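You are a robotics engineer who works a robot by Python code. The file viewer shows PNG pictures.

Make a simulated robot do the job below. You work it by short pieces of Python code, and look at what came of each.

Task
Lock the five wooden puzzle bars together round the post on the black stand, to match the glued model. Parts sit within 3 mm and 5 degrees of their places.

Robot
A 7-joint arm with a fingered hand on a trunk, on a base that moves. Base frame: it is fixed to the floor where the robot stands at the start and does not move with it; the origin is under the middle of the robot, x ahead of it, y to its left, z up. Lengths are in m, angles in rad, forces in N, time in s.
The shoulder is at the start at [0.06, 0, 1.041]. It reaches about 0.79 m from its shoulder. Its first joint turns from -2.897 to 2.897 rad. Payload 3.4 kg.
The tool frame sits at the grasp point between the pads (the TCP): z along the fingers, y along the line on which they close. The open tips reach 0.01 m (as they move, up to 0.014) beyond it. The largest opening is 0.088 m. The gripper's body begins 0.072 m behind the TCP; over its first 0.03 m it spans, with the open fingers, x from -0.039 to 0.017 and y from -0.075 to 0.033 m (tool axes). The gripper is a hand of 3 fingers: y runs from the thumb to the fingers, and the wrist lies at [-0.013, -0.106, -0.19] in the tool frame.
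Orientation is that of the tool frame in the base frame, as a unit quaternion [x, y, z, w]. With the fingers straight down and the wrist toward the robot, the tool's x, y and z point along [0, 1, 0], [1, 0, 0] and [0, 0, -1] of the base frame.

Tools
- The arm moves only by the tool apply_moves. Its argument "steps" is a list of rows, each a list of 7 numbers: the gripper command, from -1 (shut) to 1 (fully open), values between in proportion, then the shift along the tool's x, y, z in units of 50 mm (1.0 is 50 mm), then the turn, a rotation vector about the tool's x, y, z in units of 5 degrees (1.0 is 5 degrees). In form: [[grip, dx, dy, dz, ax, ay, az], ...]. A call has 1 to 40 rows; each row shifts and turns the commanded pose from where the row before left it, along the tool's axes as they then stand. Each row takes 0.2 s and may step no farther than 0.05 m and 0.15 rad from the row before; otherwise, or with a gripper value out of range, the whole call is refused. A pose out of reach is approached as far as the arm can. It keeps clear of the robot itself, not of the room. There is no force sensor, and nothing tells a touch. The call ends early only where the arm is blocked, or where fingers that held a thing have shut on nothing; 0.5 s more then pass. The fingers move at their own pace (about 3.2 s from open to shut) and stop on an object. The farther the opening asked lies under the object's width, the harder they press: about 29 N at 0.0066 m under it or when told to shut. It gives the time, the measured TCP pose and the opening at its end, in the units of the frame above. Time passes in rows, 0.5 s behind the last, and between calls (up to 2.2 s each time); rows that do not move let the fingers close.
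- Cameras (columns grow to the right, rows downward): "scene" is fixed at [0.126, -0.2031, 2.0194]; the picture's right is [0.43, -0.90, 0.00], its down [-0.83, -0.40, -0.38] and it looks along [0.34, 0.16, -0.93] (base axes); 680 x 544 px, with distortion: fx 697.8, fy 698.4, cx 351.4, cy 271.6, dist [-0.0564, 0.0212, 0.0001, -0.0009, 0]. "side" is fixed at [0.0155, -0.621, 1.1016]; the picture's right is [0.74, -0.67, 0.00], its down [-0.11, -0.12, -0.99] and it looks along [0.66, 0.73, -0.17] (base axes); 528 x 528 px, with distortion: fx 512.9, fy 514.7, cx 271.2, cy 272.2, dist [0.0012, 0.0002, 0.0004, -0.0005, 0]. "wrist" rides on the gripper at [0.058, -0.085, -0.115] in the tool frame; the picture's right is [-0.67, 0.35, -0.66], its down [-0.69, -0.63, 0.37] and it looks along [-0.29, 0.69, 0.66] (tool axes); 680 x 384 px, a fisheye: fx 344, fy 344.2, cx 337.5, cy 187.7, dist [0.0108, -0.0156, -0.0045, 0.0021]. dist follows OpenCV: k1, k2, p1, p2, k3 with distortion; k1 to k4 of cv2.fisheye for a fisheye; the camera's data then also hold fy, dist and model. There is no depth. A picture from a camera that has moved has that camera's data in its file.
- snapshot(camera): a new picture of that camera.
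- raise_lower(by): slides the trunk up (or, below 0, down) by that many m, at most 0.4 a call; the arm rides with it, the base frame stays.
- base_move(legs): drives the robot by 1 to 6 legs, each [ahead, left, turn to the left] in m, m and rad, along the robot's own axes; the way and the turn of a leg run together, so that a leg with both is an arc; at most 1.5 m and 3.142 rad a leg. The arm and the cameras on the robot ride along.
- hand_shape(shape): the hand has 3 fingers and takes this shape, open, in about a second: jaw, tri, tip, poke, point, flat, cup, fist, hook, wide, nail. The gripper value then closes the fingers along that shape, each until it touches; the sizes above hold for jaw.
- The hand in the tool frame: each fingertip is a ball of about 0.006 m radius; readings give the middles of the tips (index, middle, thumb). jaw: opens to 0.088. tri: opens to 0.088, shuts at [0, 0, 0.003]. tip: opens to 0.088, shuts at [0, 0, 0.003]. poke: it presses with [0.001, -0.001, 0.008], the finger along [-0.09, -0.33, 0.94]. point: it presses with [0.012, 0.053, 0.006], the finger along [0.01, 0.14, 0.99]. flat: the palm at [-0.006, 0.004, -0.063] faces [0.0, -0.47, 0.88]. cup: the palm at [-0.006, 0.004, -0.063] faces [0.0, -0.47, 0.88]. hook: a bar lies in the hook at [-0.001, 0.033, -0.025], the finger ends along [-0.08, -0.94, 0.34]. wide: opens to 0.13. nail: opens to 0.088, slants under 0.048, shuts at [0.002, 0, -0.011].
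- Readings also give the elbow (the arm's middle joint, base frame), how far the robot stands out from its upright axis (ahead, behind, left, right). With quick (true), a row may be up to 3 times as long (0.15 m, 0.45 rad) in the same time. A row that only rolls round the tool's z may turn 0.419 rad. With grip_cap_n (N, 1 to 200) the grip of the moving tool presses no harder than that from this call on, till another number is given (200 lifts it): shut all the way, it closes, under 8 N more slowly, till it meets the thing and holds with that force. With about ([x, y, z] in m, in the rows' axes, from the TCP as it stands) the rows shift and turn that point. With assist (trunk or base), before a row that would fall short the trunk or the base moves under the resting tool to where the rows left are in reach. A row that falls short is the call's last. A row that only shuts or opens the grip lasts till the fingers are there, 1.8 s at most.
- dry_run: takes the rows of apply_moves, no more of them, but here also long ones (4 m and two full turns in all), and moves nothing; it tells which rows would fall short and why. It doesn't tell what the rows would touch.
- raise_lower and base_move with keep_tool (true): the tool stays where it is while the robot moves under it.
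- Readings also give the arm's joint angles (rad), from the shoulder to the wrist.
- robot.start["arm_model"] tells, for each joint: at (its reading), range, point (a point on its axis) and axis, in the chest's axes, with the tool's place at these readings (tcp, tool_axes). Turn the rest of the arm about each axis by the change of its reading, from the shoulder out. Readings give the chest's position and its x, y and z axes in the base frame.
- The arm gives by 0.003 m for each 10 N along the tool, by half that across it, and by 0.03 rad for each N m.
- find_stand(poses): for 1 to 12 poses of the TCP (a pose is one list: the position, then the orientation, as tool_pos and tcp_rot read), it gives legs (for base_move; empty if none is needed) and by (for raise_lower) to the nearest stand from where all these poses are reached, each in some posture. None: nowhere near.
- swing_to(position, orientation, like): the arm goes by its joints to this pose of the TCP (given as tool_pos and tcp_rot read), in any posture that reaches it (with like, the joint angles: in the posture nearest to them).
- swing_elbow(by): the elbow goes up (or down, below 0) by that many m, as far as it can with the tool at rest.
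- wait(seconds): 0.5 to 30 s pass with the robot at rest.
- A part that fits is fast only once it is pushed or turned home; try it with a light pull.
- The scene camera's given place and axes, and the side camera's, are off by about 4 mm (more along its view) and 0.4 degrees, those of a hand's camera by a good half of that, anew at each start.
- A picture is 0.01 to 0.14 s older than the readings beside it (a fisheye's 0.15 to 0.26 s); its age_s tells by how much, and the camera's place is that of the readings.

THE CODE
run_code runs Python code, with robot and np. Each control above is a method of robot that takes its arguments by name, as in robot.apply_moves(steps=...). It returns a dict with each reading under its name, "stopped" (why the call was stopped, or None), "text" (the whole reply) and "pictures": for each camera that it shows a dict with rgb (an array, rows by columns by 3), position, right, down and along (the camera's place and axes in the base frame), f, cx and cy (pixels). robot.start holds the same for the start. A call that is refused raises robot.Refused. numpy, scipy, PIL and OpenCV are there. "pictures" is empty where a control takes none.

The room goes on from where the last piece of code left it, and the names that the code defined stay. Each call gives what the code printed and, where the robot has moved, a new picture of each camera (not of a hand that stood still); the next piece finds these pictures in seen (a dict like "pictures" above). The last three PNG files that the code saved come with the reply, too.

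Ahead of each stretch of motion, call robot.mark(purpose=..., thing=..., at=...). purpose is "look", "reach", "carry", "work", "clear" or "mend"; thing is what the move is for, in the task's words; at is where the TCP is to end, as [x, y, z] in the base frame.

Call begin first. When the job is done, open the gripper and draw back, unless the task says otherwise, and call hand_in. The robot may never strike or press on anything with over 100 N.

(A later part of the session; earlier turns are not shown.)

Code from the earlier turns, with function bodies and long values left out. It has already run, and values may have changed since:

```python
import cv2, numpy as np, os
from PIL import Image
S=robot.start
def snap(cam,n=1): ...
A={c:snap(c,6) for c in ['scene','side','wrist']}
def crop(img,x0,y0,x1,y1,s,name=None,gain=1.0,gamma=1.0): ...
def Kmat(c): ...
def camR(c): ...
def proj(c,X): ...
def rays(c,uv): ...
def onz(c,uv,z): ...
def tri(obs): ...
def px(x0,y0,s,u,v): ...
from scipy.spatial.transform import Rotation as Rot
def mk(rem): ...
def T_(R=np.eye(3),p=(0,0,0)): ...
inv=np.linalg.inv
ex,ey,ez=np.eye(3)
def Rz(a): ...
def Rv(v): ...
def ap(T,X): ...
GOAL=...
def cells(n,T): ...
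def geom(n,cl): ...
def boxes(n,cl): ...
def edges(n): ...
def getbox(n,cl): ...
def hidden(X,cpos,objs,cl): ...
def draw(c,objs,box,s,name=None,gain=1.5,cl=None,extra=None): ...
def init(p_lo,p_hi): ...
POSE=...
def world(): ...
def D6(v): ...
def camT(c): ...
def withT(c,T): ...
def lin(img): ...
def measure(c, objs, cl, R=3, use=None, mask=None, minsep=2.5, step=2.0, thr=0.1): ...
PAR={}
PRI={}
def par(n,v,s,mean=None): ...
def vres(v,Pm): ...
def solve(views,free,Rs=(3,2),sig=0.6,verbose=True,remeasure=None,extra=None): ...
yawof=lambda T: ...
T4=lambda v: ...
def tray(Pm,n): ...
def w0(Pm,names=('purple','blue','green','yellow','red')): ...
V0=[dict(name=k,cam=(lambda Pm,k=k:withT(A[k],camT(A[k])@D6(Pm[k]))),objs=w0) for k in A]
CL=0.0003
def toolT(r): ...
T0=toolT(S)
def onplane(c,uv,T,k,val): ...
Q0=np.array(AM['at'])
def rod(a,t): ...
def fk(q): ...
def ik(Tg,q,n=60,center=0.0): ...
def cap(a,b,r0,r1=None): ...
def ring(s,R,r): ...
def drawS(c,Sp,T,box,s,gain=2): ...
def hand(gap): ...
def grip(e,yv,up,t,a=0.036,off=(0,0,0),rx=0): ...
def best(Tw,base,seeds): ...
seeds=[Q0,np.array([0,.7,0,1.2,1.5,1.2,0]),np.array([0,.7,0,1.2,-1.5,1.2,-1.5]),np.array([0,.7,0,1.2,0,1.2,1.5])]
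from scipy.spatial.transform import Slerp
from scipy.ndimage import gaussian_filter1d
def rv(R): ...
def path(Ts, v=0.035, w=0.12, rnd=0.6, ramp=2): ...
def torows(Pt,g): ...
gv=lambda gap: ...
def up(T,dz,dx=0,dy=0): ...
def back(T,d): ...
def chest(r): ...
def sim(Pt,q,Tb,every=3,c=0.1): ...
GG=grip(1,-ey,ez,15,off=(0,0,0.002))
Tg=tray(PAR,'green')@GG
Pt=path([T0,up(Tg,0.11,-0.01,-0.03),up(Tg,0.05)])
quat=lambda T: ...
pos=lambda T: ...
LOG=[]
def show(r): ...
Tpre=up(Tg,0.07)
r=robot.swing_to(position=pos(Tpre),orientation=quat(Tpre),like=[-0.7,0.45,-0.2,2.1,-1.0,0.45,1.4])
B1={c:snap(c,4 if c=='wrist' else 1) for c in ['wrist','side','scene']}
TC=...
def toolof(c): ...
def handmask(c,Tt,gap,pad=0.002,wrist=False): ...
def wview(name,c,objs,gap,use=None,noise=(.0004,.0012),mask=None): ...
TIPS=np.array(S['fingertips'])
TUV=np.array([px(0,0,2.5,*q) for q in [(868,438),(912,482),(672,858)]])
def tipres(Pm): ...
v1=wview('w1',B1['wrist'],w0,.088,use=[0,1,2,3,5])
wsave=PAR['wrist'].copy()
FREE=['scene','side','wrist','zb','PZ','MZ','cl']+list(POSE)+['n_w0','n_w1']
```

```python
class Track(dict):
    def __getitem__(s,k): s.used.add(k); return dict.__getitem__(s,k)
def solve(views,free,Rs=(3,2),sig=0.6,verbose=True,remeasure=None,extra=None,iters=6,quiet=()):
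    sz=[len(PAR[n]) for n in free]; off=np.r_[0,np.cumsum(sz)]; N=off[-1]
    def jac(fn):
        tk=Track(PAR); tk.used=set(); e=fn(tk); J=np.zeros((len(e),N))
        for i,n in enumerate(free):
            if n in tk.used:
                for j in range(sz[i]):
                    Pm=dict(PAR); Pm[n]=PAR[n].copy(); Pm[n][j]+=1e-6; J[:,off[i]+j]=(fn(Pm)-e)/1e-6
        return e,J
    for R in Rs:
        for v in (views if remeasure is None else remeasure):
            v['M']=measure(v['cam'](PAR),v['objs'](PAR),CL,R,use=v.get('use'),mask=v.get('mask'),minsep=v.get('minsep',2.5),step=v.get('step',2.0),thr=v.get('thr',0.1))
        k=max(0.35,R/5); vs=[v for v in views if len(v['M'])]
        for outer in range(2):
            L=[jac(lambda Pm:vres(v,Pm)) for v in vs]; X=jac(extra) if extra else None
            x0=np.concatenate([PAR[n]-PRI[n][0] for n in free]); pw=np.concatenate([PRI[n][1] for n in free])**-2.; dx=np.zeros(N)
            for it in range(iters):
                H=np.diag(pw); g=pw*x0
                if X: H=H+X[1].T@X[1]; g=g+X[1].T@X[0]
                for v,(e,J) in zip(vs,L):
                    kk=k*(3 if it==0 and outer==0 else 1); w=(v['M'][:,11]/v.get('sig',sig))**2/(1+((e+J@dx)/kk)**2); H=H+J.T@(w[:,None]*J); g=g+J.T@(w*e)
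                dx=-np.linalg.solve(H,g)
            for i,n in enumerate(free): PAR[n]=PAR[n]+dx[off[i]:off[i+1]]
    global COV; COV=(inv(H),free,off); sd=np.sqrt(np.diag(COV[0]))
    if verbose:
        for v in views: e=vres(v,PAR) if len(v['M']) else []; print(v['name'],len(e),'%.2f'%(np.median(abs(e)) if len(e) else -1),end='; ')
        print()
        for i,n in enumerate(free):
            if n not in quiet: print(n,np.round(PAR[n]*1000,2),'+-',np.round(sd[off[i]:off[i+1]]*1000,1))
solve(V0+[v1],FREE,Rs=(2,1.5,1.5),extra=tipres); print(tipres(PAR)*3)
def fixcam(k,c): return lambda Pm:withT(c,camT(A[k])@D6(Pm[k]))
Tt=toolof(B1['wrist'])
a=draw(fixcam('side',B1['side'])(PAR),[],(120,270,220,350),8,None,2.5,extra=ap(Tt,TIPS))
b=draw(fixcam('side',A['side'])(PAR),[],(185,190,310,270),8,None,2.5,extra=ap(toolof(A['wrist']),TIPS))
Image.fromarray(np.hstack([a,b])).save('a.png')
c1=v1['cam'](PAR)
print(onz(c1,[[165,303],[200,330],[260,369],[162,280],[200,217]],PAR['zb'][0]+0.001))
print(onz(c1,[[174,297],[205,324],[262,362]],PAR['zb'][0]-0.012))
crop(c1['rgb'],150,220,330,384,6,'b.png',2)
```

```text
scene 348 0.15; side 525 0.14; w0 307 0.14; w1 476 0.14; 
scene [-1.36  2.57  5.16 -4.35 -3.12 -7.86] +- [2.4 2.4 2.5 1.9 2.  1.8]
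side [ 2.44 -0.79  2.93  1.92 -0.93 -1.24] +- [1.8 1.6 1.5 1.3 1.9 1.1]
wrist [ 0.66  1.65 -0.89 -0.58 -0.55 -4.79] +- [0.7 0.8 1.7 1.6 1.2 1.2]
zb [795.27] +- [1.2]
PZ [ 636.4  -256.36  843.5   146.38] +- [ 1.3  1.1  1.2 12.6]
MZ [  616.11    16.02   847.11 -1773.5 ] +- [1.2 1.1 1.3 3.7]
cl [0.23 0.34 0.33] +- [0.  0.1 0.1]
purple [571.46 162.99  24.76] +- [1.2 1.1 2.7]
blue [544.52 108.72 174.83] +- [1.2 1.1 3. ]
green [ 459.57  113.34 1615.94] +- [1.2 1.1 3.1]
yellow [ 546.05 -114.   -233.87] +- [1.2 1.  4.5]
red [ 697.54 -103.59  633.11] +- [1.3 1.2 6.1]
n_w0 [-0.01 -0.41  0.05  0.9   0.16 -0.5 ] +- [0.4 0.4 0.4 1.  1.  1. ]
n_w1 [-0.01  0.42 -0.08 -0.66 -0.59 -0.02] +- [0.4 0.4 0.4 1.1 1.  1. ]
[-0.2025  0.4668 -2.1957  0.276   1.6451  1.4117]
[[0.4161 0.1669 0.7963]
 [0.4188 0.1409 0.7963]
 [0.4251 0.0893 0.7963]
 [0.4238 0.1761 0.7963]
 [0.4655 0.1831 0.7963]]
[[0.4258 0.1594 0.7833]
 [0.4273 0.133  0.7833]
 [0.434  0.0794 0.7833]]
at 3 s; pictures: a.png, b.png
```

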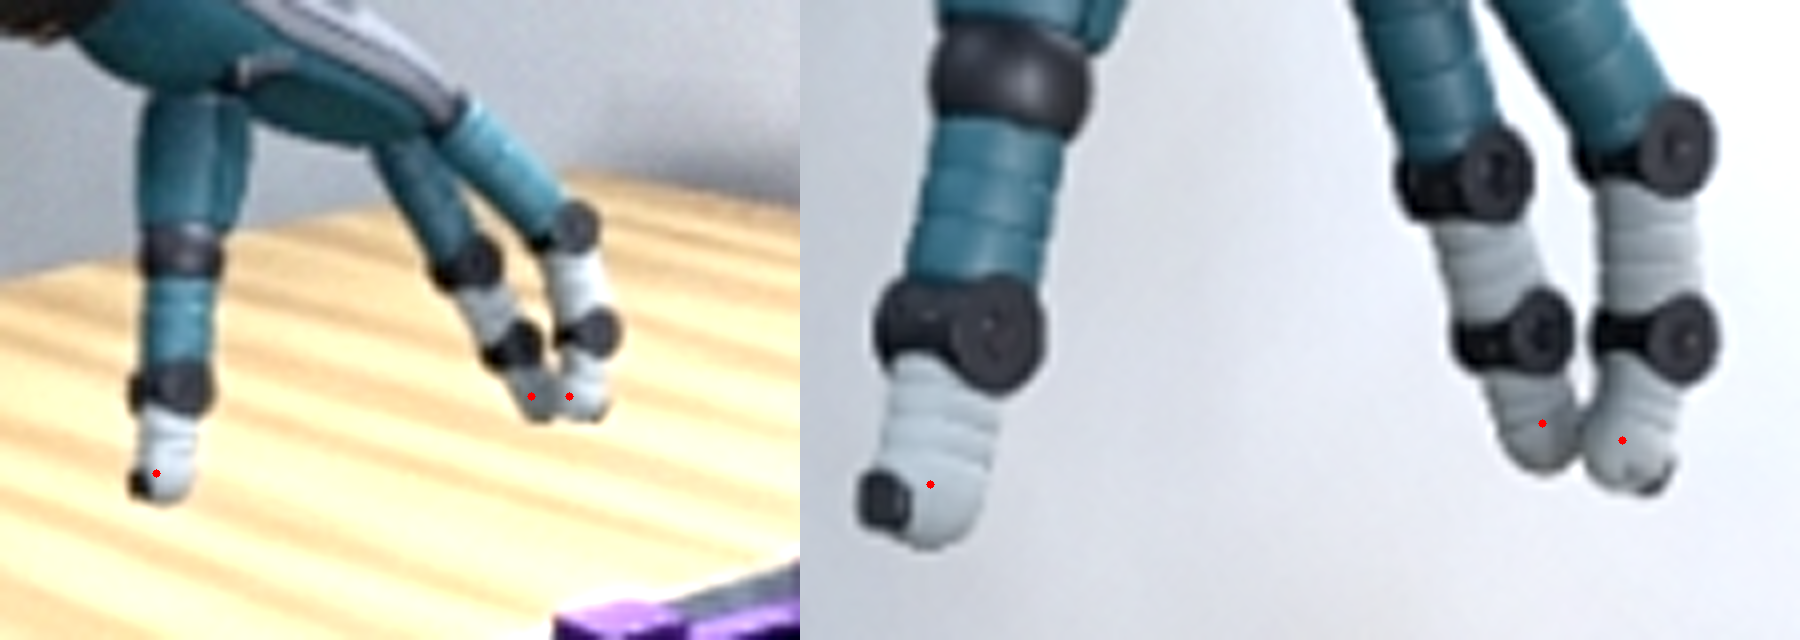

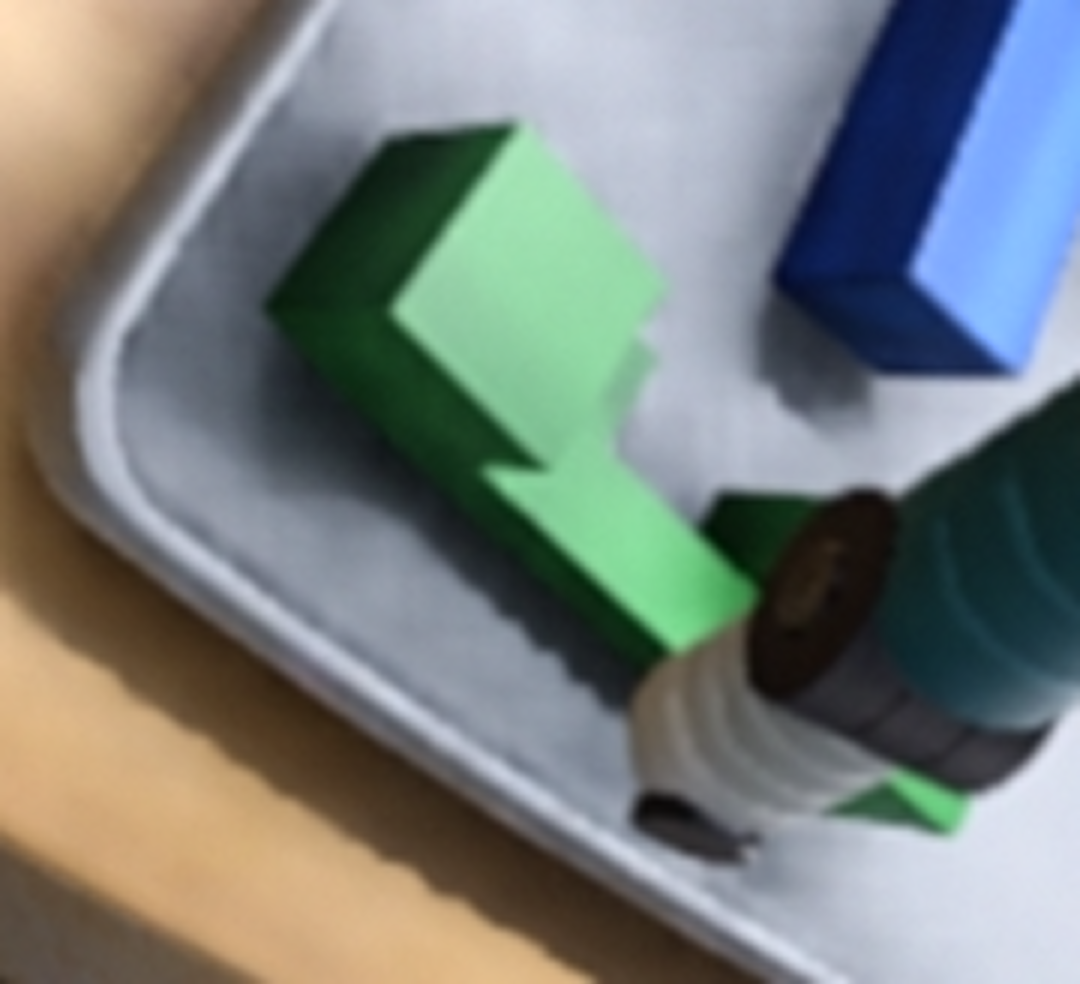

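```python
for k in ['scene','side','wrist']: par('i_'+k,np.zeros(5),[.004,.001,.003,.003,.004])
def intr(c,p):
    q=dict(c); q['f']=c['f']*(1+p[0]); q['fy']=c['fy']*(1+p[0]+p[1]); q['cx']=c['cx']+p[2]*c['f']; q['cy']=c['cy']+p[3]*c['f']; d=np.array(c['dist'],float); d[0]+=p[4]; q['dist']=d; return q
def fixcam(k,c):
    if 'lin' not in c: c['lin']=lin(c['rgb'])
    T=camT(A[k]); return lambda Pm:intr(withT(c,T@D6(Pm[k])),Pm['i_'+k])
def wview(name,c,objs,gap,use=None,noise=(.0005,.0015),mask=None):
    par('n_'+name,np.zeros(6),[noise[0]]*3+[noise[1]]*3); Tt=toolof(c)
    if 'lin' not in c: c['lin']=lin(c['rgb'])
    cam=lambda Pm:intr(withT(c,Tt@D6(Pm['n_'+name])@TC@D6(Pm['wrist'])),Pm['i_wrist'])
    return dict(name=name,cam=cam,objs=objs,use=use,minsep=4,thr=0.06,step=3.0,mask=handmask(cam(PAR),Tt,gap,wrist=True) if mask is None else mask)
V0[0]['cam']=fixcam('scene',A['scene']); V0[1]['cam']=fixcam('side',A['side'])
sv=PAR['n_w0'].copy(),PAR['n_w1'].copy()
V0[2]=wview('w0',A['wrist'],w0,.088); v1=wview('w1',B1['wrist'],w0,.088,use=[0,1,2,3,5]); PAR['n_w0'],PAR['n_w1']=sv
FREE+=['i_scene','i_side','i_wrist']
solve(V0+[v1],FREE,Rs=(2,1.5,1.5),extra=tipres); print(tipres(PAR)*3)
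Tg=tray(PAR,'green')@GG
CMD=Tpre.copy()
def go(Ts,g,v=0.035,w=0.12,rnd=0.6,ramp=2,tail=(),head=(),dry=False,**kw):
    global CMD,r
    Pt=path([CMD]+list(Ts),v,w,rnd,ramp); rows=[[float(x),0,0,0,0,0,0] for x in head]+torows(Pt,g)+[[float(x),0,0,0,0,0,0] for x in tail]
    if dry: print(len(rows),robot.dry_run(steps=rows)['text']); return Pt
    r=robot.apply_moves(steps=rows,**kw); LOG.append(r); show(r)
    CMD=Pt[-1].copy()
    if 'wrist' in r['pictures']:
        D=inv(CMD)@toolof(r['pictures']['wrist']); print('rows',len(rows),'actual-cmd (world mm)',np.round(CMD[:3,:3]@D[:3,3]*1000,2),'mrad',np.round(CMD[:3,:3]@rv(D[:3,:3])*1000,1))
    return r
if np.linalg.norm(PAR['green'][:2]-[.4596,.1133])<0.004:
    robot.mark(purpose='reach',thing='green puzzle bar',at=pos(Tg))
    go([up(Tg,0.028),Tg],gv(0.036),v=[0.005,0.01],ramp=1,grip_cap_n=15)
```

```text
scene 348 0.15; side 524 0.13; w0 307 0.13; w1 476 0.15; 
scene [-1.1   2.45  2.63 -3.17 -2.54 -6.49] +- [2.5 2.5 4.2 2.9 2.9 2.1]
side [ 1.86 -1.04  2.05  1.97 -1.43 -0.67] +- [1.9 1.7 3.  2.8 2.7 1.2]
wrist [ 0.57  1.72 -0.4  -0.77 -0.03 -3.72] +- [0.8 0.8 1.7 2.1 2.2 1.5]
zb [795.57] +- [1.3]
PZ [ 635.84 -256.93  843.9   145.38] +- [ 1.5  1.3  1.4 12.6]
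MZ [  615.96    15.63   847.48 -1774.85] +- [1.4 1.3 1.4 3.8]
cl [0.23 0.31 0.33] +- [0.  0.1 0.1]
purple [571.45 162.83  23.28] +- [1.4 1.3 3. ]
blue [544.46 108.62 172.42] +- [1.3 1.2 3.3]
green [ 459.5   113.31 1614.73] +- [1.3 1.2 3.2]
yellow [ 545.74 -114.36 -235.45] +- [1.3 1.2 4.6]
red [ 697.31 -104.11  632.08] +- [1.5 1.4 6.3]
n_w0 [-0.02 -0.5   0.12  1.19 -0.02 -0.29] +- [0.5 0.5 0.5 1.3 1.3 1.3]
n_w1 [-0.02  0.52 -0.14 -0.95 -0.56 -0.25] +- [0.5 0.5 0.5 1.3 1.3 1.3]
i_scene [ 1.06  0.09  0.64 -1.37  0.12] +- [3.2 1.  2.6 2.6 4. ]
i_side [-0.19  0.12 -1.38  0.06  0.83] +- [3.4 1.  2.4 2.5 3.9]
i_wrist [-2.08 -0.04 -0.48 -0.45 -0.53] +- [2.6 0.9 2.1 2.1 1.7]
[-0.2022  0.2446 -2.1433  0.0849  1.6446  1.8364]
{'stopped': None, 't': 6.9, 'tool_pos': [0.4594, 0.1514, 0.8008], 'tcp_rot': [0.685, 0.716, -0.091, 0.095], 'finger_gap': 0.0362, 'fingertips': [[0.0057, 0.0231, 0.0027], [-0.009, 0.024, 0.0024], [-0.0004, -0.0236, 0.0021]], 'joint angles': [-0.895, 0.586, -0.361, 2.093, -1.431, 0.339, 1.848], 'elbow': [0.177, 0.1242, 1.2422], 'robot x, y, heading': [0.0016, 0.0013, 0.0], 'chest position': [-0.0004, 0.0013, 1.0414]}
at 7 s; pictures: scene, wrist, side
```

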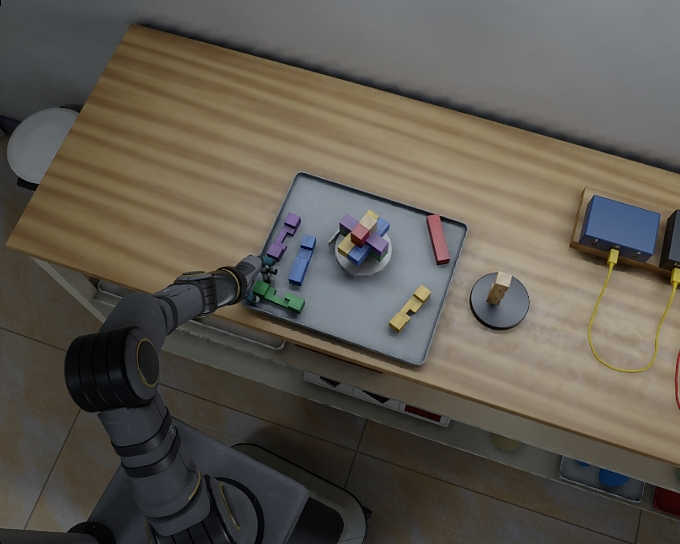

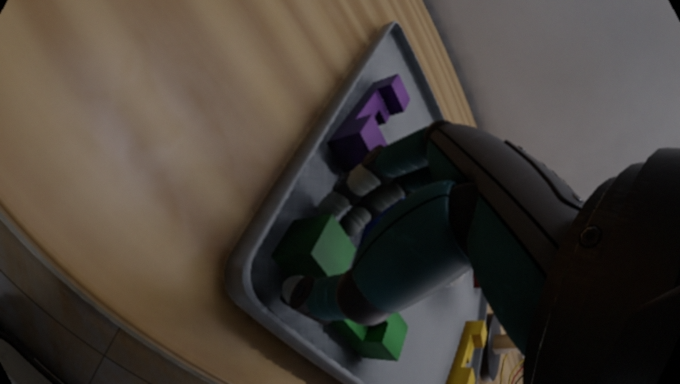

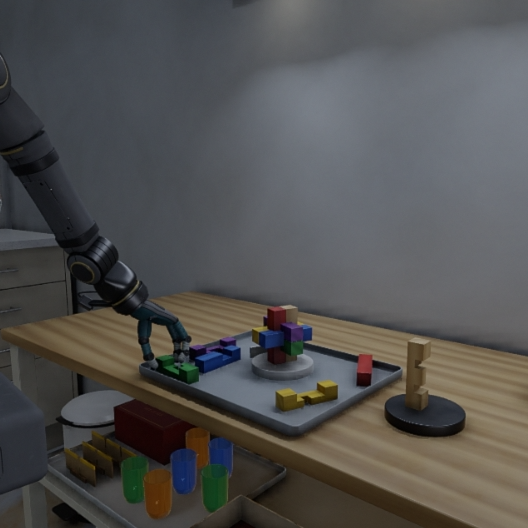

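```python
def look(n=5,cams=('wrist','side','scene')):
    B={c:snap(c,n if c=='wrist' else 2) for c in cams}
    for c in B.values(): c.pop('all',None)
    B['T']=toolof(B['wrist']); D=inv(CMD)@B['T']; print('actual-cmd mm',np.round(CMD[:3,:3]@D[:3,3]*1000,2),'mrad',np.round(CMD[:3,:3]@rv(D[:3,:3])*1000,1))
    B['cmd']=CMD.copy(); B['r']=r
    return B
def d6(T): return np.round(np.r_[T[:3,3]*1000,np.degrees(rv(T[:3,:3]))],2)
B2=look()
print(d6(inv(CMD)@chest(r)@fk(np.array(r['joint angles']))[0]))
v2=wview('w2',B2['wrist'],w0,.036,use=[0,2,3])
solve([v2],['n_w2'],Rs=(5,3),verbose=False)
FREE+=['n_w2']
solve(V0+[v1,v2],FREE,Rs=(2,1.5),extra=tipres)
Tt=B2['T']@D6(PAR['n_w2'])
print(ap(inv(tray(PAR,'green'))@Tt,np.array(r['fingertips']))*1000)
draw(v2['cam'](PAR),w0(PAR),(240,60,530,384),4,'a.png',3,extra=ap(Tt,np.array(r['fingertips'])))
draw(fixcam('side',B2['side'])(PAR),[],(120,290,220,390),10,'b.png',2.5,extra=ap(Tt,np.array(r['fingertips'])))
```

```text
actual-cmd mm [ 0.91 -0.94  0.04] mrad [-1.   1.2  0.6]
[-1.29  0.88 -1.08  0.11 -0.1  -0.03]
scene 348 0.14; side 523 0.14; w0 307 0.13; w1 476 0.15; w2 260 0.17; 
scene [-1.07  2.51  2.92 -3.2  -2.41 -6.78] +- [2.5 2.5 4.2 2.9 2.9 2. ]
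side [ 1.84 -1.04  2.07  1.87 -1.3  -0.78] +- [1.9 1.6 2.9 2.8 2.7 1.2]
wrist [ 0.6   1.76 -0.46 -0.43  0.07 -3.87] +- [0.8 0.8 1.7 2.1 2.1 1.3]
zb [795.52] +- [1.3]
PZ [ 635.87 -257.03  843.85  144.87] +- [ 1.4  1.3  1.3 12.5]
MZ [  615.97    15.44   847.39 -1774.66] +- [1.3 1.2 1.3 3.8]
cl [0.24 0.32 0.3 ] +- [0.  0.1 0.1]
purple [571.41 162.51  22.8 ] +- [1.3 1.2 2.5]
blue [544.46 108.34 172.67] +- [1.3 1.2 3.2]
green [ 459.5   113.02 1612.91] +- [1.2 1.1 2.8]
yellow [ 545.8  -114.52 -236.23] +- [1.3 1.2 4.3]
red [ 697.32 -104.25  632.42] +- [1.4 1.3 6.2]
n_w0 [-0.08 -0.57  0.17  1.45 -0.13 -0.23] +- [0.5 0.5 0.5 1.2 1.3 1.2]
n_w1 [-0.27  0.49  0.08 -0.55 -0.71  0.08] +- [0.3 0.4 0.4 1.2 1.1 1. ]
i_scene [ 1.27  0.08  0.64 -1.37  0.1 ] +- [3.2 1.  2.6 2.6 4. ]
i_side [-0.1   0.14 -1.41  0.02  0.87] +- [3.3 1.  2.4 2.5 3.9]
i_wrist [-1.56  0.01 -0.54 -0.36 -0.51] +- [2.3 0.9 2.  2.  1.7]
n_w2 [ 0.3   0.1  -0.29 -0.73  0.24 -0.47] +- [0.4 0.4 0.4 1.2 1.1 1.1]
[[ 43.2568 -24.006    0.5686]
 [ 29.1409 -24.9518   4.6717]
 [ 37.3789  22.6748   2.7618]]
at 7 s; pictures: a.png, b.png
```

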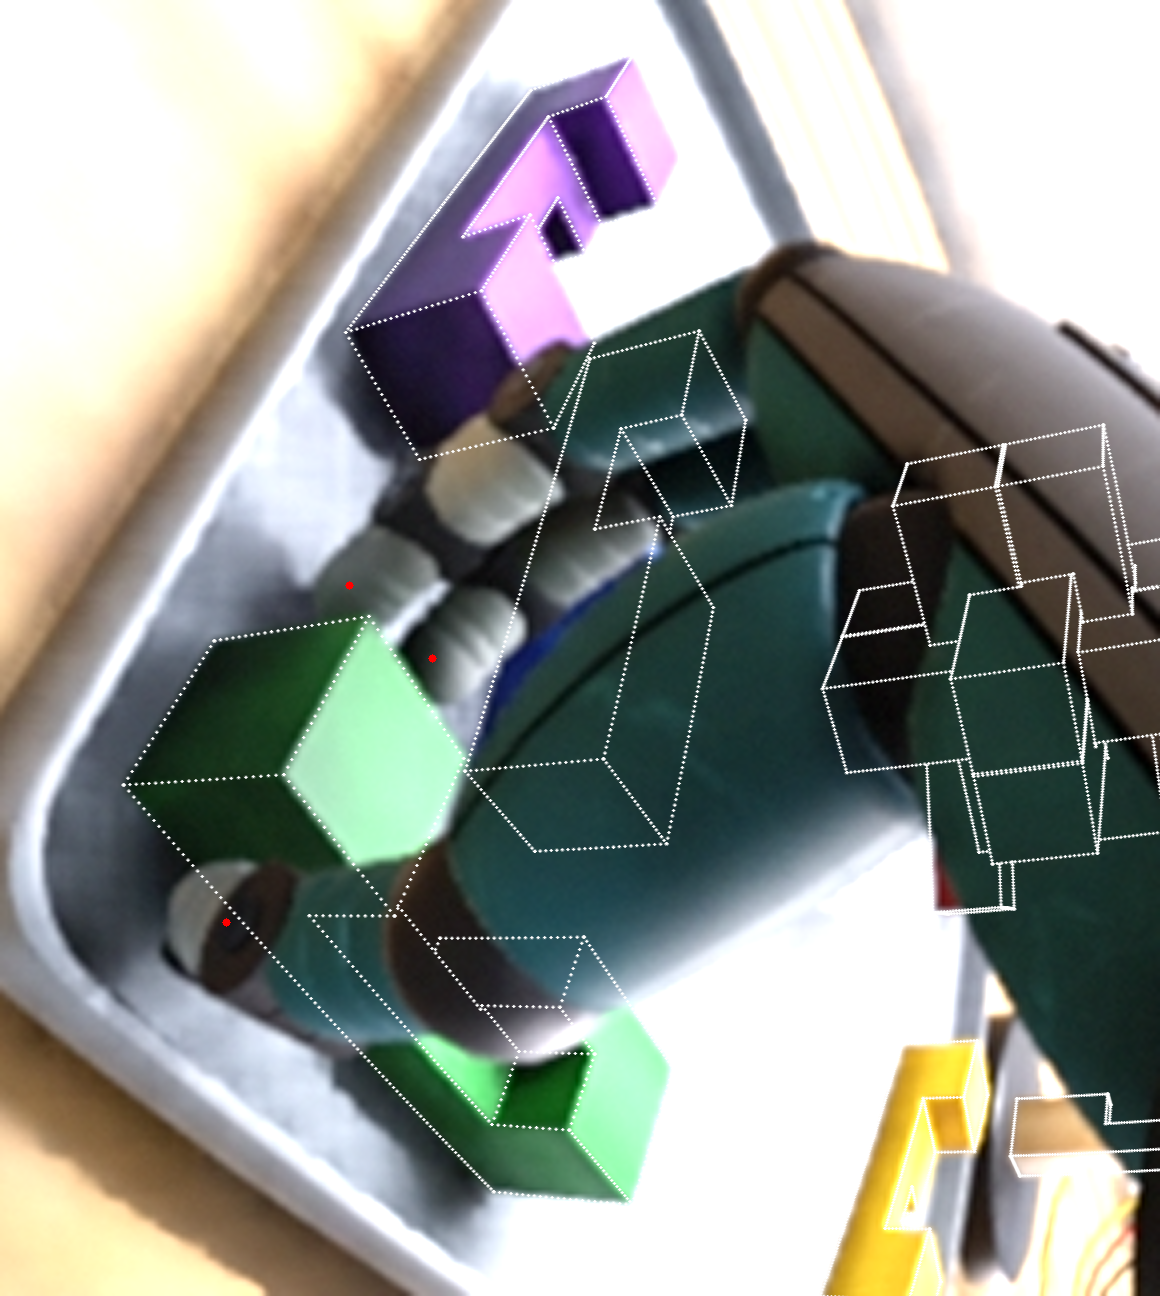

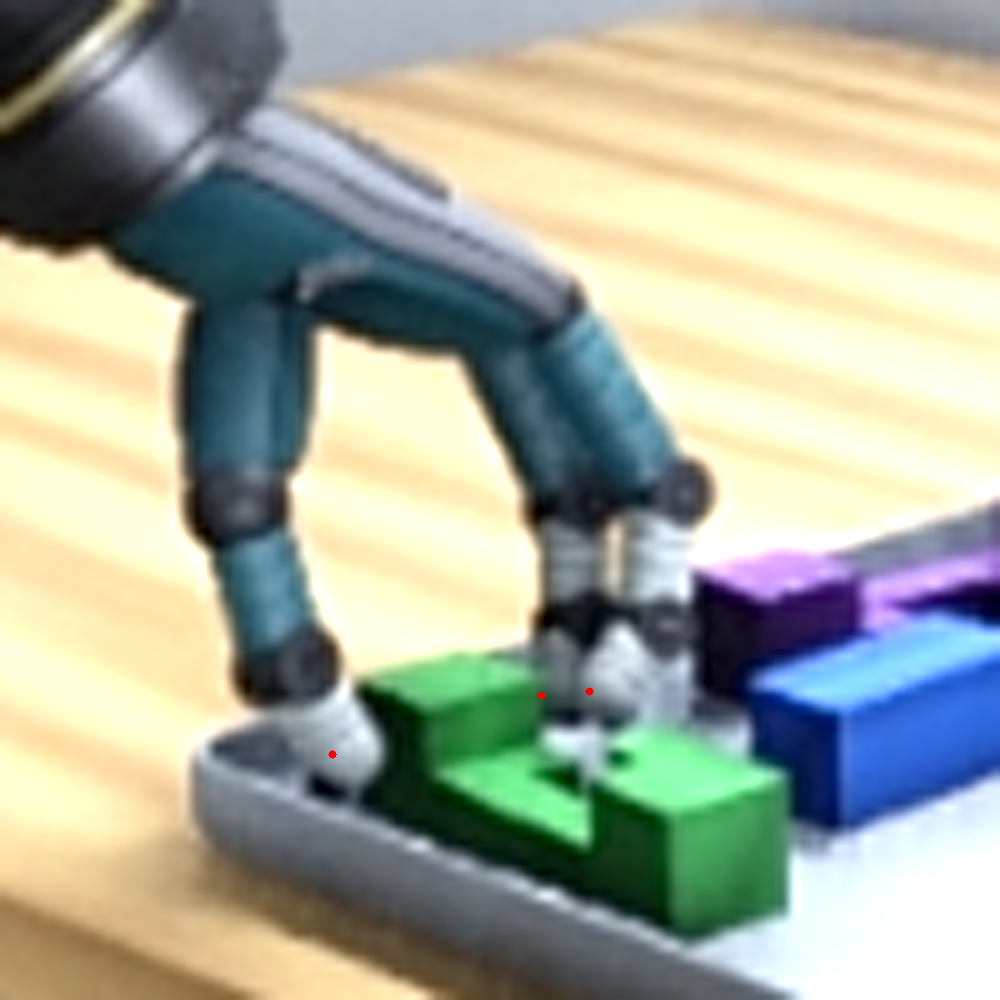

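```python
def hold(g,n=1,**kw):
    global r
    r=robot.apply_moves(steps=[[float(g),0,0,0,0,0,0]]*n,**kw); LOG.append(r); show(r)
robot.mark(purpose='reach',thing='green puzzle bar',at=pos(Tg))
hold(-1,2,grip_cap_n=15)
B3=look()
par('g3',np.zeros(6),[.005]*3+[.1]*3); Tg0=tray(PAR,'green')
def w3(Pm):
    o=w0(Pm); o[2]=('green',Tg0@D6(Pm['g3'])); return o
v3=wview('w3',B3['wrist'],w3,.024,use=[0,2,3]); PAR['n_w3']=PAR['n_w2'].copy()
def fview(name,k,B,objs,gap,use):
    cam=fixcam(k,B[k]); return dict(name=name,cam=cam,objs=objs,use=use,mask=handmask(cam(PAR),B['T'],gap,0.003))
vv=[v3,fview('sd3','side',B3,w3,.024,[2]),fview('sc3','scene',B3,w3,.024,[2])]
solve(vv,['g3','n_w3'],Rs=(6,3,2,1.5))
draw(v3['cam'](PAR),w3(PAR),(240,150,480,384),5,'a.png',3)
```

```text
{'stopped': None, 't': 8.5, 'tool_pos': [0.4594, 0.1513, 0.8007], 'tcp_rot': [0.685, 0.716, -0.091, 0.095], 'finger_gap': 0.0191, 'fingertips': [[0.004, 0.0148, 0.0026], [-0.0096, 0.0151, 0.0026], [0.0001, -0.0158, 0.002]], 'joint angles': [-0.895, 0.586, -0.361, 2.093, -1.433, 0.337, 1.85], 'elbow': [0.177, 0.1242, 1.2422], 'robot x, y, heading': [0.0016, 0.0013, 0.0], 'chest position': [-0.0004, 0.0013, 1.0414]}
actual-cmd mm [ 0.99 -1.05  0.03] mrad [-0.9  1.3  0.4]
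w3 263 0.13; sd3 52 0.14; sc3 27 0.10; 
g3 [  0.12  -0.33   0.25  10.16  -2.88 -47.74] +- [0.2 0.2 0.2 8.  2.9 3.6]
n_w3 [-0.64  0.52 -0.55 -0.86  0.2  -0.24] +- [0.1 0.2 0.2 1.1 0.6 1. ]
at 9 s; pictures: scene, wrist, side, a.png
```

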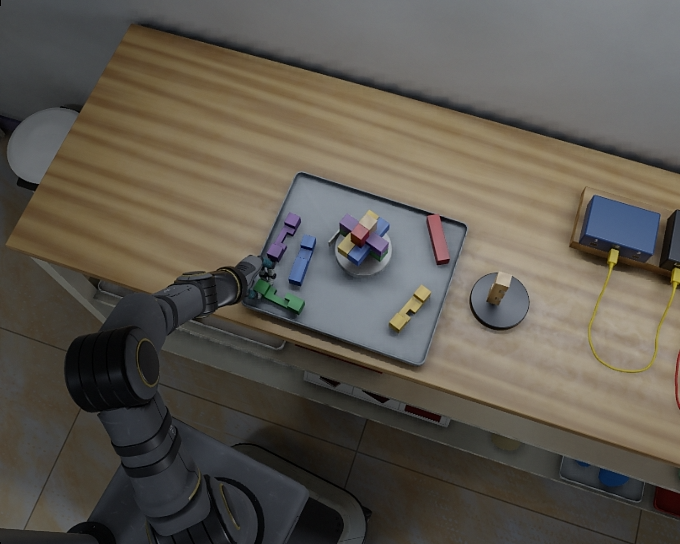

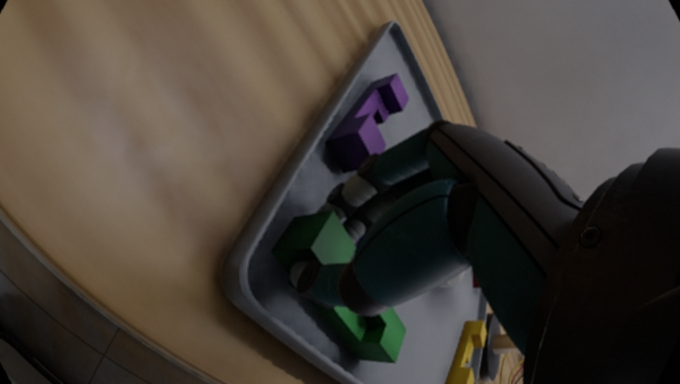

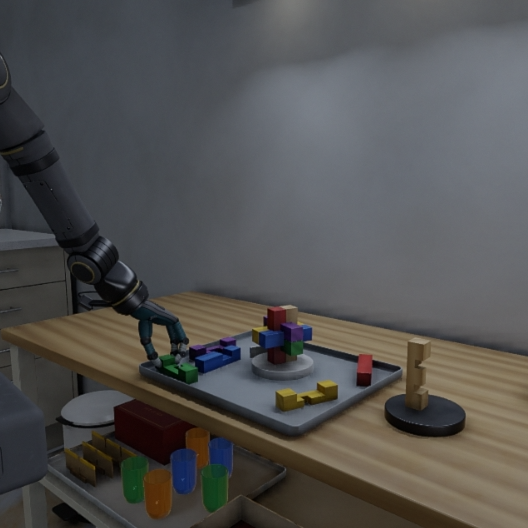

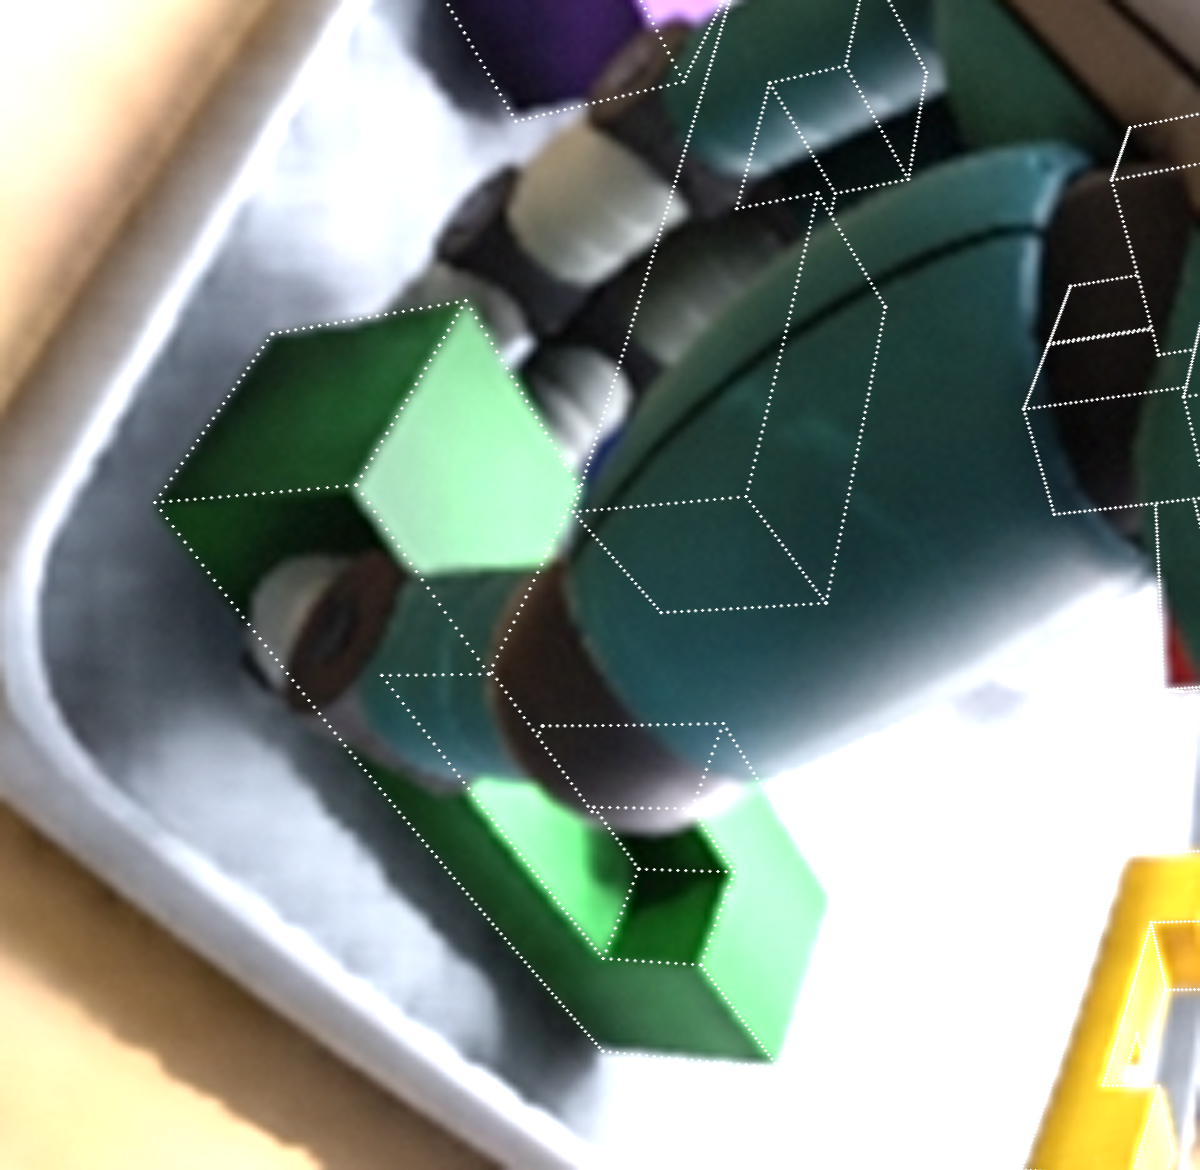

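```python
cs,cd,cw=[v['cam'](PAR) for v in V0]; c1=v1['cam'](PAR); c2=v2['cam'](PAR)
ZT=0.780; nn=np.array([np.cos(.14),np.sin(.14),0])
for c,uv in [(c1,[[10,240],[120,325],[215,378]]),(c2,[[10,270],[100,345],[160,378]]),(cs,[[6,243],[340,347],[679,452]]),(cd,[[0,329],[460,527]])]:
    X=onz(c,uv,ZT); print(X[:,:2].tolist(),X@nn)
print('leg foot',onz(cs,[[138,350]],0)@nn,'base front',onz(cs,[[255,445],[362,497]],0.25),onz(cs,[[255,445],[362,497]],0.1))
PZ=T4(PAR['PZ'])
HG=inv(B3['T']@D6(PAR['n_w3']))@Tg0@D6(PAR['g3'])   # piece in tool
def seglos(ps,a,b):
    out=[]
    for i,j in [(1,3),(3,5)]:
        X=ps[i]+np.linspace(0,1,12)[:,None]*(ps[j]-ps[i]); d=(b-a)/np.linalg.norm(b-a); out.append(np.linalg.norm(np.cross(X-a,d),axis=1).min())
    return np.round(out,3)
GY=grip(-1,-ey,ez,62)
for base in [(.15,-.3,.14,1.041),(.15,-.3,.14,1.1),(.157,-.35,.14,1.041),(.157,-.35,.14,1.1),(.164,-.4,.14,1.041)]:
    print(base); Tb=T_(Rz(base[2]),(base[0],base[1],base[3]))
    for k,T in [('gplace',PZ@GOAL['green']@GG),('ypick',tray(PAR,'yellow')@GY),('yplace',PZ@GOAL['yellow']@GY),('yabove',up(PZ@GOAL['yellow']@GY,.03,-.03))]:
        m,q=best(T,base,seeds[1:]); ps=ap(Tb,fk(q)[1]); print('  ',k,round(m,2),np.round(q,2),seglos(ps,cd['position'],PZ[:3,3]),seglos(ps,cs['position'],PZ[:3,3]))
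print(robot.find_stand(poses=[pos(T)+quat(T) for T in [PZ@GOAL['green']@GG,tray(PAR,'yellow')@GY,PZ@GOAL['yellow']@GY]])['text'])
```

```text
[[0.3789336785381121, 0.2430664351729104], [0.39261691410487976, 0.1725367690026255], [0.4051600119589456, 0.10310854084319981]] [0.4091 0.4129 0.4156]
[[0.3653130423343779, 0.22981011086854708], [0.3702619631579727, 0.1925701853427167], [0.37510618849540406, 0.16754639438546928]] [0.3938 0.3935 0.3948]
[[0.3250151331735208, 0.6511358830489669], [0.4273794780894723, -0.03003291700026403], [0.5178576131691653, -0.6485691236502196]] [0.4127 0.419  0.4223]
[[0.3195293521893256, 0.6465992838594463], [0.4537064751116972, -0.4093213747667588]] [0.4066 0.3921]
leg foot [0.4255] base front [[ 0.2386  0.1209  0.25  ]
 [ 0.2446 -0.1718  0.25  ]] [[ 0.2484  0.1484  0.1   ]
 [ 0.2548 -0.1692  0.1   ]]
(0.15, -0.3, 0.14, 1.041)
   gplace 0.72 [-0.58  1.08 -0.72  1.22 -0.    1.29  1.56] [0.194 0.217] [0.129 0.099]
   ypick 0.6 [-0.91  0.97  0.09  1.85 -1.04  1.41 -2.13] [0.194 0.367] [0.218 0.219]
   yplace 0.2 [0.6  1.36 0.4  0.74 0.17 1.8  0.7 ] [0.114 0.132] [0.171 0.165]
   yabove 0.31 [0.69 1.14 0.42 1.09 0.18 1.7  0.67] [0.139 0.175] [0.185 0.179]
(0.15, -0.3, 0.14, 1.1)
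   gplace 0.79 [-0.57  1.22 -0.72  1.18  0.07  1.22  1.59] [0.217 0.217] [0.122 0.102]
   ypick 0.64 [-0.92  1.18  0.07  1.71 -1.06  1.36 -2.08] [0.217 0.375] [0.216 0.226]
   yplace 0.18 [0.53 1.57 0.32 0.51 0.21 1.82 0.65] [0.132 0.136] [0.157 0.153]
   yabove 0.36 [ 0.8   1.37  0.67  1.   -0.1   1.64  0.76] [0.156 0.18 ] [0.202 0.196]
(0.157, -0.35, 0.14, 1.041)
   gplace 0.62 [-0.64  1.11 -0.7   1.14  0.02  1.38  1.63] [0.148 0.217] [0.11  0.077]
   ypick 0.52 [-0.99  1.05  0.08  1.65 -0.96  1.49 -2.23] [0.148 0.346] [0.21 0.21]
   yplace 0.35 [0.57 1.26 0.42 0.97 0.22 1.65 0.74] [0.106 0.163] [0.202 0.194]
   yabove 0.44 [0.79 1.15 0.69 1.25 0.03 1.56 0.85] [0.109 0.185] [0.239 0.218]
(0.157, -0.35, 0.14, 1.1)
   gplace 0.7 [-0.63  1.25 -0.7   1.09  0.09  1.31  1.66] [0.174 0.217] [0.098 0.078]
   ypick 0.55 [-1.    1.25  0.07  1.51 -0.97  1.45 -2.18] [0.174 0.356] [0.206 0.212]
   yplace 0.37 [0.51 1.42 0.35 0.82 0.23 1.63 0.68] [0.142 0.177] [0.189 0.187]
   yabove 0.48 [0.59 1.21 0.37 1.17 0.24 1.52 0.65] [0.158 0.213] [0.201 0.201]
(0.164, -0.4, 0.14, 1.041)
   gplace 0.51 [-0.68  1.16 -0.68  1.01  0.04  1.49  1.7 ] [0.102 0.217] [0.098 0.054]
   ypick 0.43 [-1.08  1.15  0.05  1.4  -0.89  1.58 -2.33] [0.102 0.31 ] [0.209 0.209]
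   yplace 0.47 [0.51 1.19 0.43 1.11 0.27 1.54 0.78] [0.086 0.189] [0.23  0.217]
   yabove 0.55 [0.74 1.1  0.71 1.36 0.07 1.45 0.9 ] [0.085 0.209] [0.268 0.231]
legs: [[0.15, -0.375, 0.0]]
by: -0.1
at 9 s; pictures: scene, wrist, side
```

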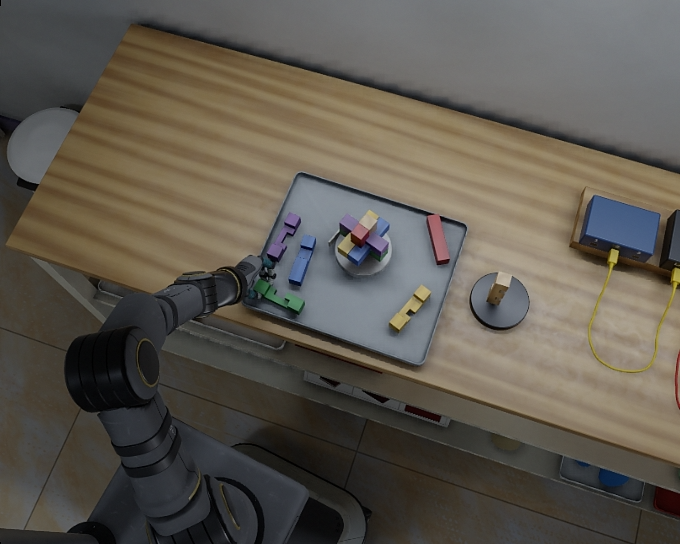

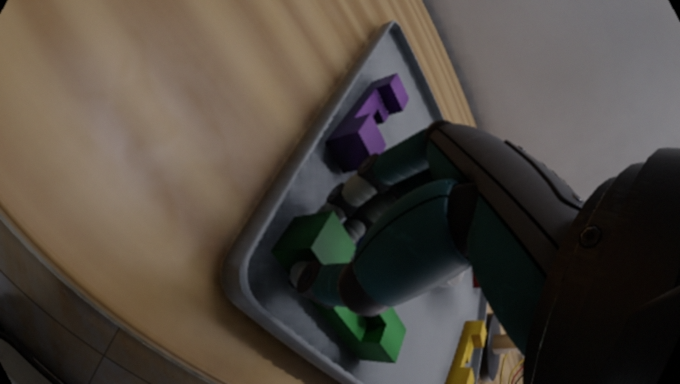

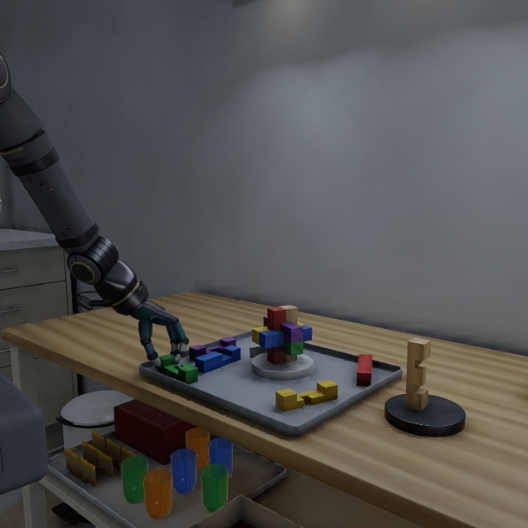

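```python
def tr(x=0,y=0,z=0): return T_(np.eye(3),np.array([x,y,z])/1000.)
Tfin=PZ@GOAL['green']@inv(HG)
robot.mark(purpose='carry',thing='green puzzle bar',at=pos(Tfin))
T1=up(CMD,0.135,0.02,-0.02); T1[:3,:3]=Rz(-0.45)@T1[:3,:3]
go([up(CMD,0.04),T1],-1,v=[0.02,0.03])
if r['stopped'] is None and r['finger_gap']>0.015:
    r=robot.base_move(legs=[[0.128,-0.35,0.14]]); LOG.append(r); print(r['text'])
```

```text
{'stopped': None, 't': 10.6, 'tool_pos': [0.4775, 0.132, 0.9354], 'tcp_rot': [0.827, 0.546, -0.109, 0.072], 'finger_gap': 0.0186, 'fingertips': [[0.0041, 0.0145, 0.0026], [-0.01, 0.0141, 0.0029], [0.0012, -0.0168, 0.0018]], 'joint angles': [-0.74, 0.356, -0.216, 1.84, -0.777, 0.895, 1.344], 'elbow': [0.1546, 0.0758, 1.2737], 'robot x, y, heading': [0.0016, 0.0013, 0.0], 'chest position': [-0.0004, 0.0012, 1.0414]}
t: 13.1
tool_pos: [0.6067, -0.1437, 0.9354]
tcp_rot: [0.789, 0.6, -0.103, 0.078]
finger_gap: 0.0182
shape: jaw
fingertips: [[0.0046, 0.0134, 0.0032], [-0.01, 0.0144, 0.0046], [-0.0015, -0.0169, 0.0022]]
joint angles: [-0.74, 0.356, -0.216, 1.84, -0.778, 0.895, 1.346]
elbow: [0.2923, -0.2415, 1.2755]
trunk travel left (down, up): [-0.514, 0.076]
robot x, y, heading: [0.1501, -0.3401, 0.136]
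stands out: [0.523, 0.245, 0.275, 0.258]
chest position: [0.151, -0.3376, 1.0409]
chest axes: [[0.9908, 0.1354, 0.0004], [-0.1354, 0.9908, -0.0012], [-0.0005, 0.0012, 1.0]]
at 13 s; pictures: scene, wrist, side
```

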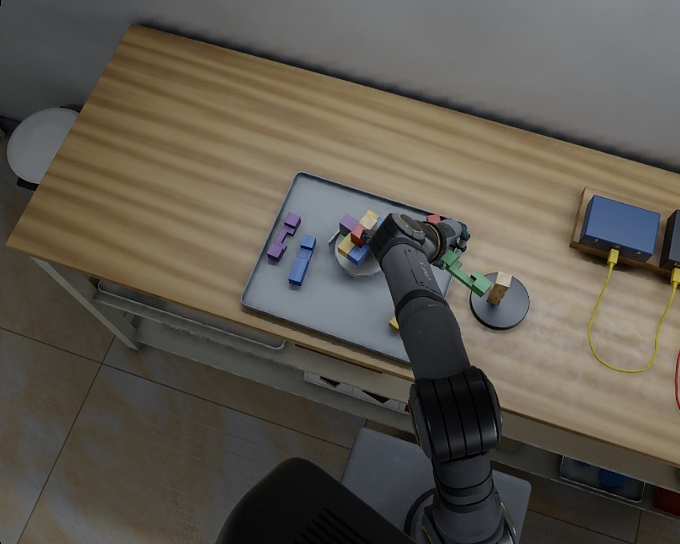

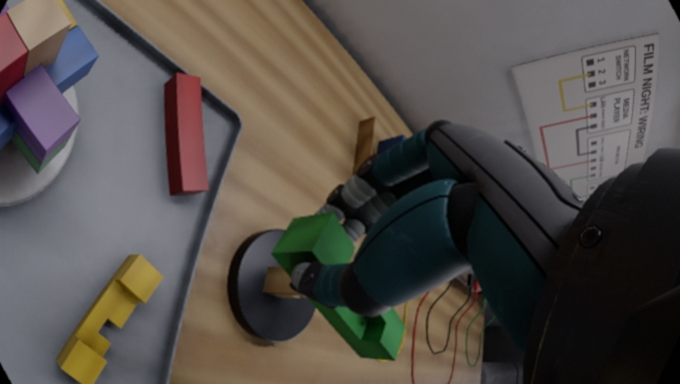

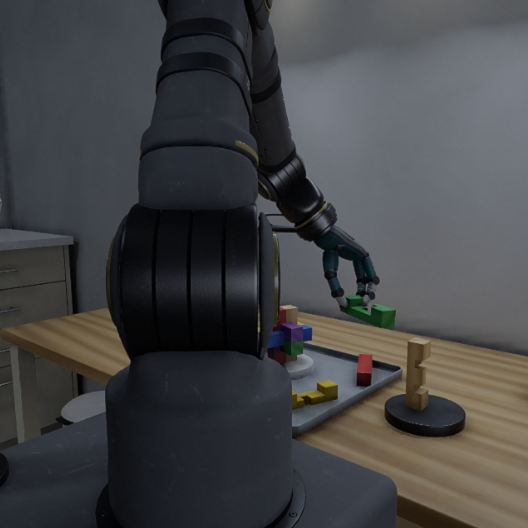

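```python
CMD=toolof(seen['wrist'])
B4=look()
def heldobjs(name,piece,B,H,rest):
    par('h_'+name,np.zeros(6),[.005]*3+[.1]*3); Tp=B['T']@H
    return lambda Pm:[(piece,Tp@D6(Pm['h_'+name]))]+rest(Pm)
rest=lambda Pm:w0(Pm,('purple','blue','yellow','red'))
w4=heldobjs('4','green',B4,HG,rest)
v4=wview('w4',B4['wrist'],w4,.02,noise=(.0015,.002))
v4['use']=list(range(1,12)); solve([v4],['n_w4'],Rs=(8,4,2))
v4['use']=None
vv=[v4,fview('sd4','side',B4,w4,.02,[0]),fview('sc4','scene',B4,w4,.02,[0])]
solve(vv,['h_4','n_w4'],Rs=(6,3,2,1.5))
ALL=V0+[v1,v2]+vv; FREE+=['h_4','n_w4']
solve(ALL,FREE,Rs=(2,1.5),extra=tipres)
H4=inv(B4['T']@D6(PAR['n_w4']))@w4(PAR)[0][1]; print('in hand change',d6(inv(HG)@H4))
draw(v4['cam'](PAR),w4(PAR),(0,0,480,384),3,'a.png',2)
draw(vv[1]['cam'](PAR),w4(PAR),(310,220,450,420),6,'b.png',2)
```

```text
actual-cmd mm [ 0. -0. -0.] mrad [-0.  0. -0.]
w4 478 0.19; 
n_w4 [-1.01  2.38  0.47 -1.64  0.78 -1.6 ] +- [0.1 0.1 0.1 0.7 1.1 0.5]
w4 612 0.17; sd4 57 0.35; sc4 59 0.25; 
h_4 [-1.94 -3.5  -1.56 15.19 -8.83 32.01] +- [0.2 0.2 0.2 6.2 3.6 2.2]
n_w4 [-1.03  2.35  0.6  -2.06  1.08 -1.52] +- [0.1 0.1 0.1 0.7 1.1 0.5]
scene 349 0.14; side 527 0.14; w0 306 0.14; w1 475 0.14; w2 259 0.16; w4 611 0.15; sd4 60 0.17; sc4 59 0.25; 
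scene [-1.36  2.74  3.68 -2.73 -2.28 -7.64] +- [2.4 2.2 4.1 2.8 2.8 1.8]
side [ 1.44 -2.39  2.57  0.62 -0.82 -1.08] +- [1.7 1.5 2.9 2.7 2.7 1.1]
wrist [ 0.45  1.77 -0.31  0.12 -0.   -3.97] +- [0.7 0.8 1.6 2.  2.  1.2]
zb [795.38] +- [1.2]
PZ [ 636.67 -256.62  843.82  143.19] +- [ 1.2  1.2  1.2 11. ]
MZ [  616.5     15.68   847.12 -1773.55] +- [1.1 1.1 1.2 2.4]
cl [0.25 0.34 0.32] +- [0.  0.1 0. ]
purple [571.79 162.54  23.01] +- [1.2 1.2 2.3]
blue [544.9  108.41 172.23] +- [1.1 1.1 3.1]
green [ 459.92  113.09 1614.17] +- [1.1 1.1 2.7]
yellow [ 546.42 -114.16 -238.05] +- [1.1 1.1 2.4]
red [ 698.11 -104.    633.93] +- [1.2 1.2 2.8]
n_w0 [ 0.09 -0.68  0.22  1.64 -0.49 -0.69] +- [0.5 0.4 0.4 1.1 1.2 1.1]
n_w1 [-0.25  0.37  0.05 -0.16 -0.85  0.56] +- [0.3 0.3 0.4 1.2 1.  1. ]
i_scene [ 1.6   0.01  0.49 -1.31  0.17] +- [3.1 0.9 2.6 2.6 4. ]
i_side [-0.31 -0.07 -1.61 -0.24  1.12] +- [3.3 0.9 2.3 2.5 3.9]
i_wrist [ 0.57 -0.06 -1.27  0.66 -1.78] +- [1.7 0.9 1.9 1.9 1.2]
n_w2 [ 0.25  0.08 -0.32 -0.39 -0.04 -0.15] +- [0.4 0.3 0.3 1.1 1.  1.1]
h_4 [ -1.15  -3.74  -1.58  14.49 -14.52  35.54] +- [1.  1.2 1.2 6.2 3.7 3. ]
n_w4 [-0.62  2.39  0.63 -1.8   1.46 -0.8 ] +- [0.6 0.6 0.5 1.3 1.4 1.2]
in hand change [-0.52 -1.25 -1.1   0.91 -0.75  1.96]
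at 13 s; pictures: a.png, b.png
```

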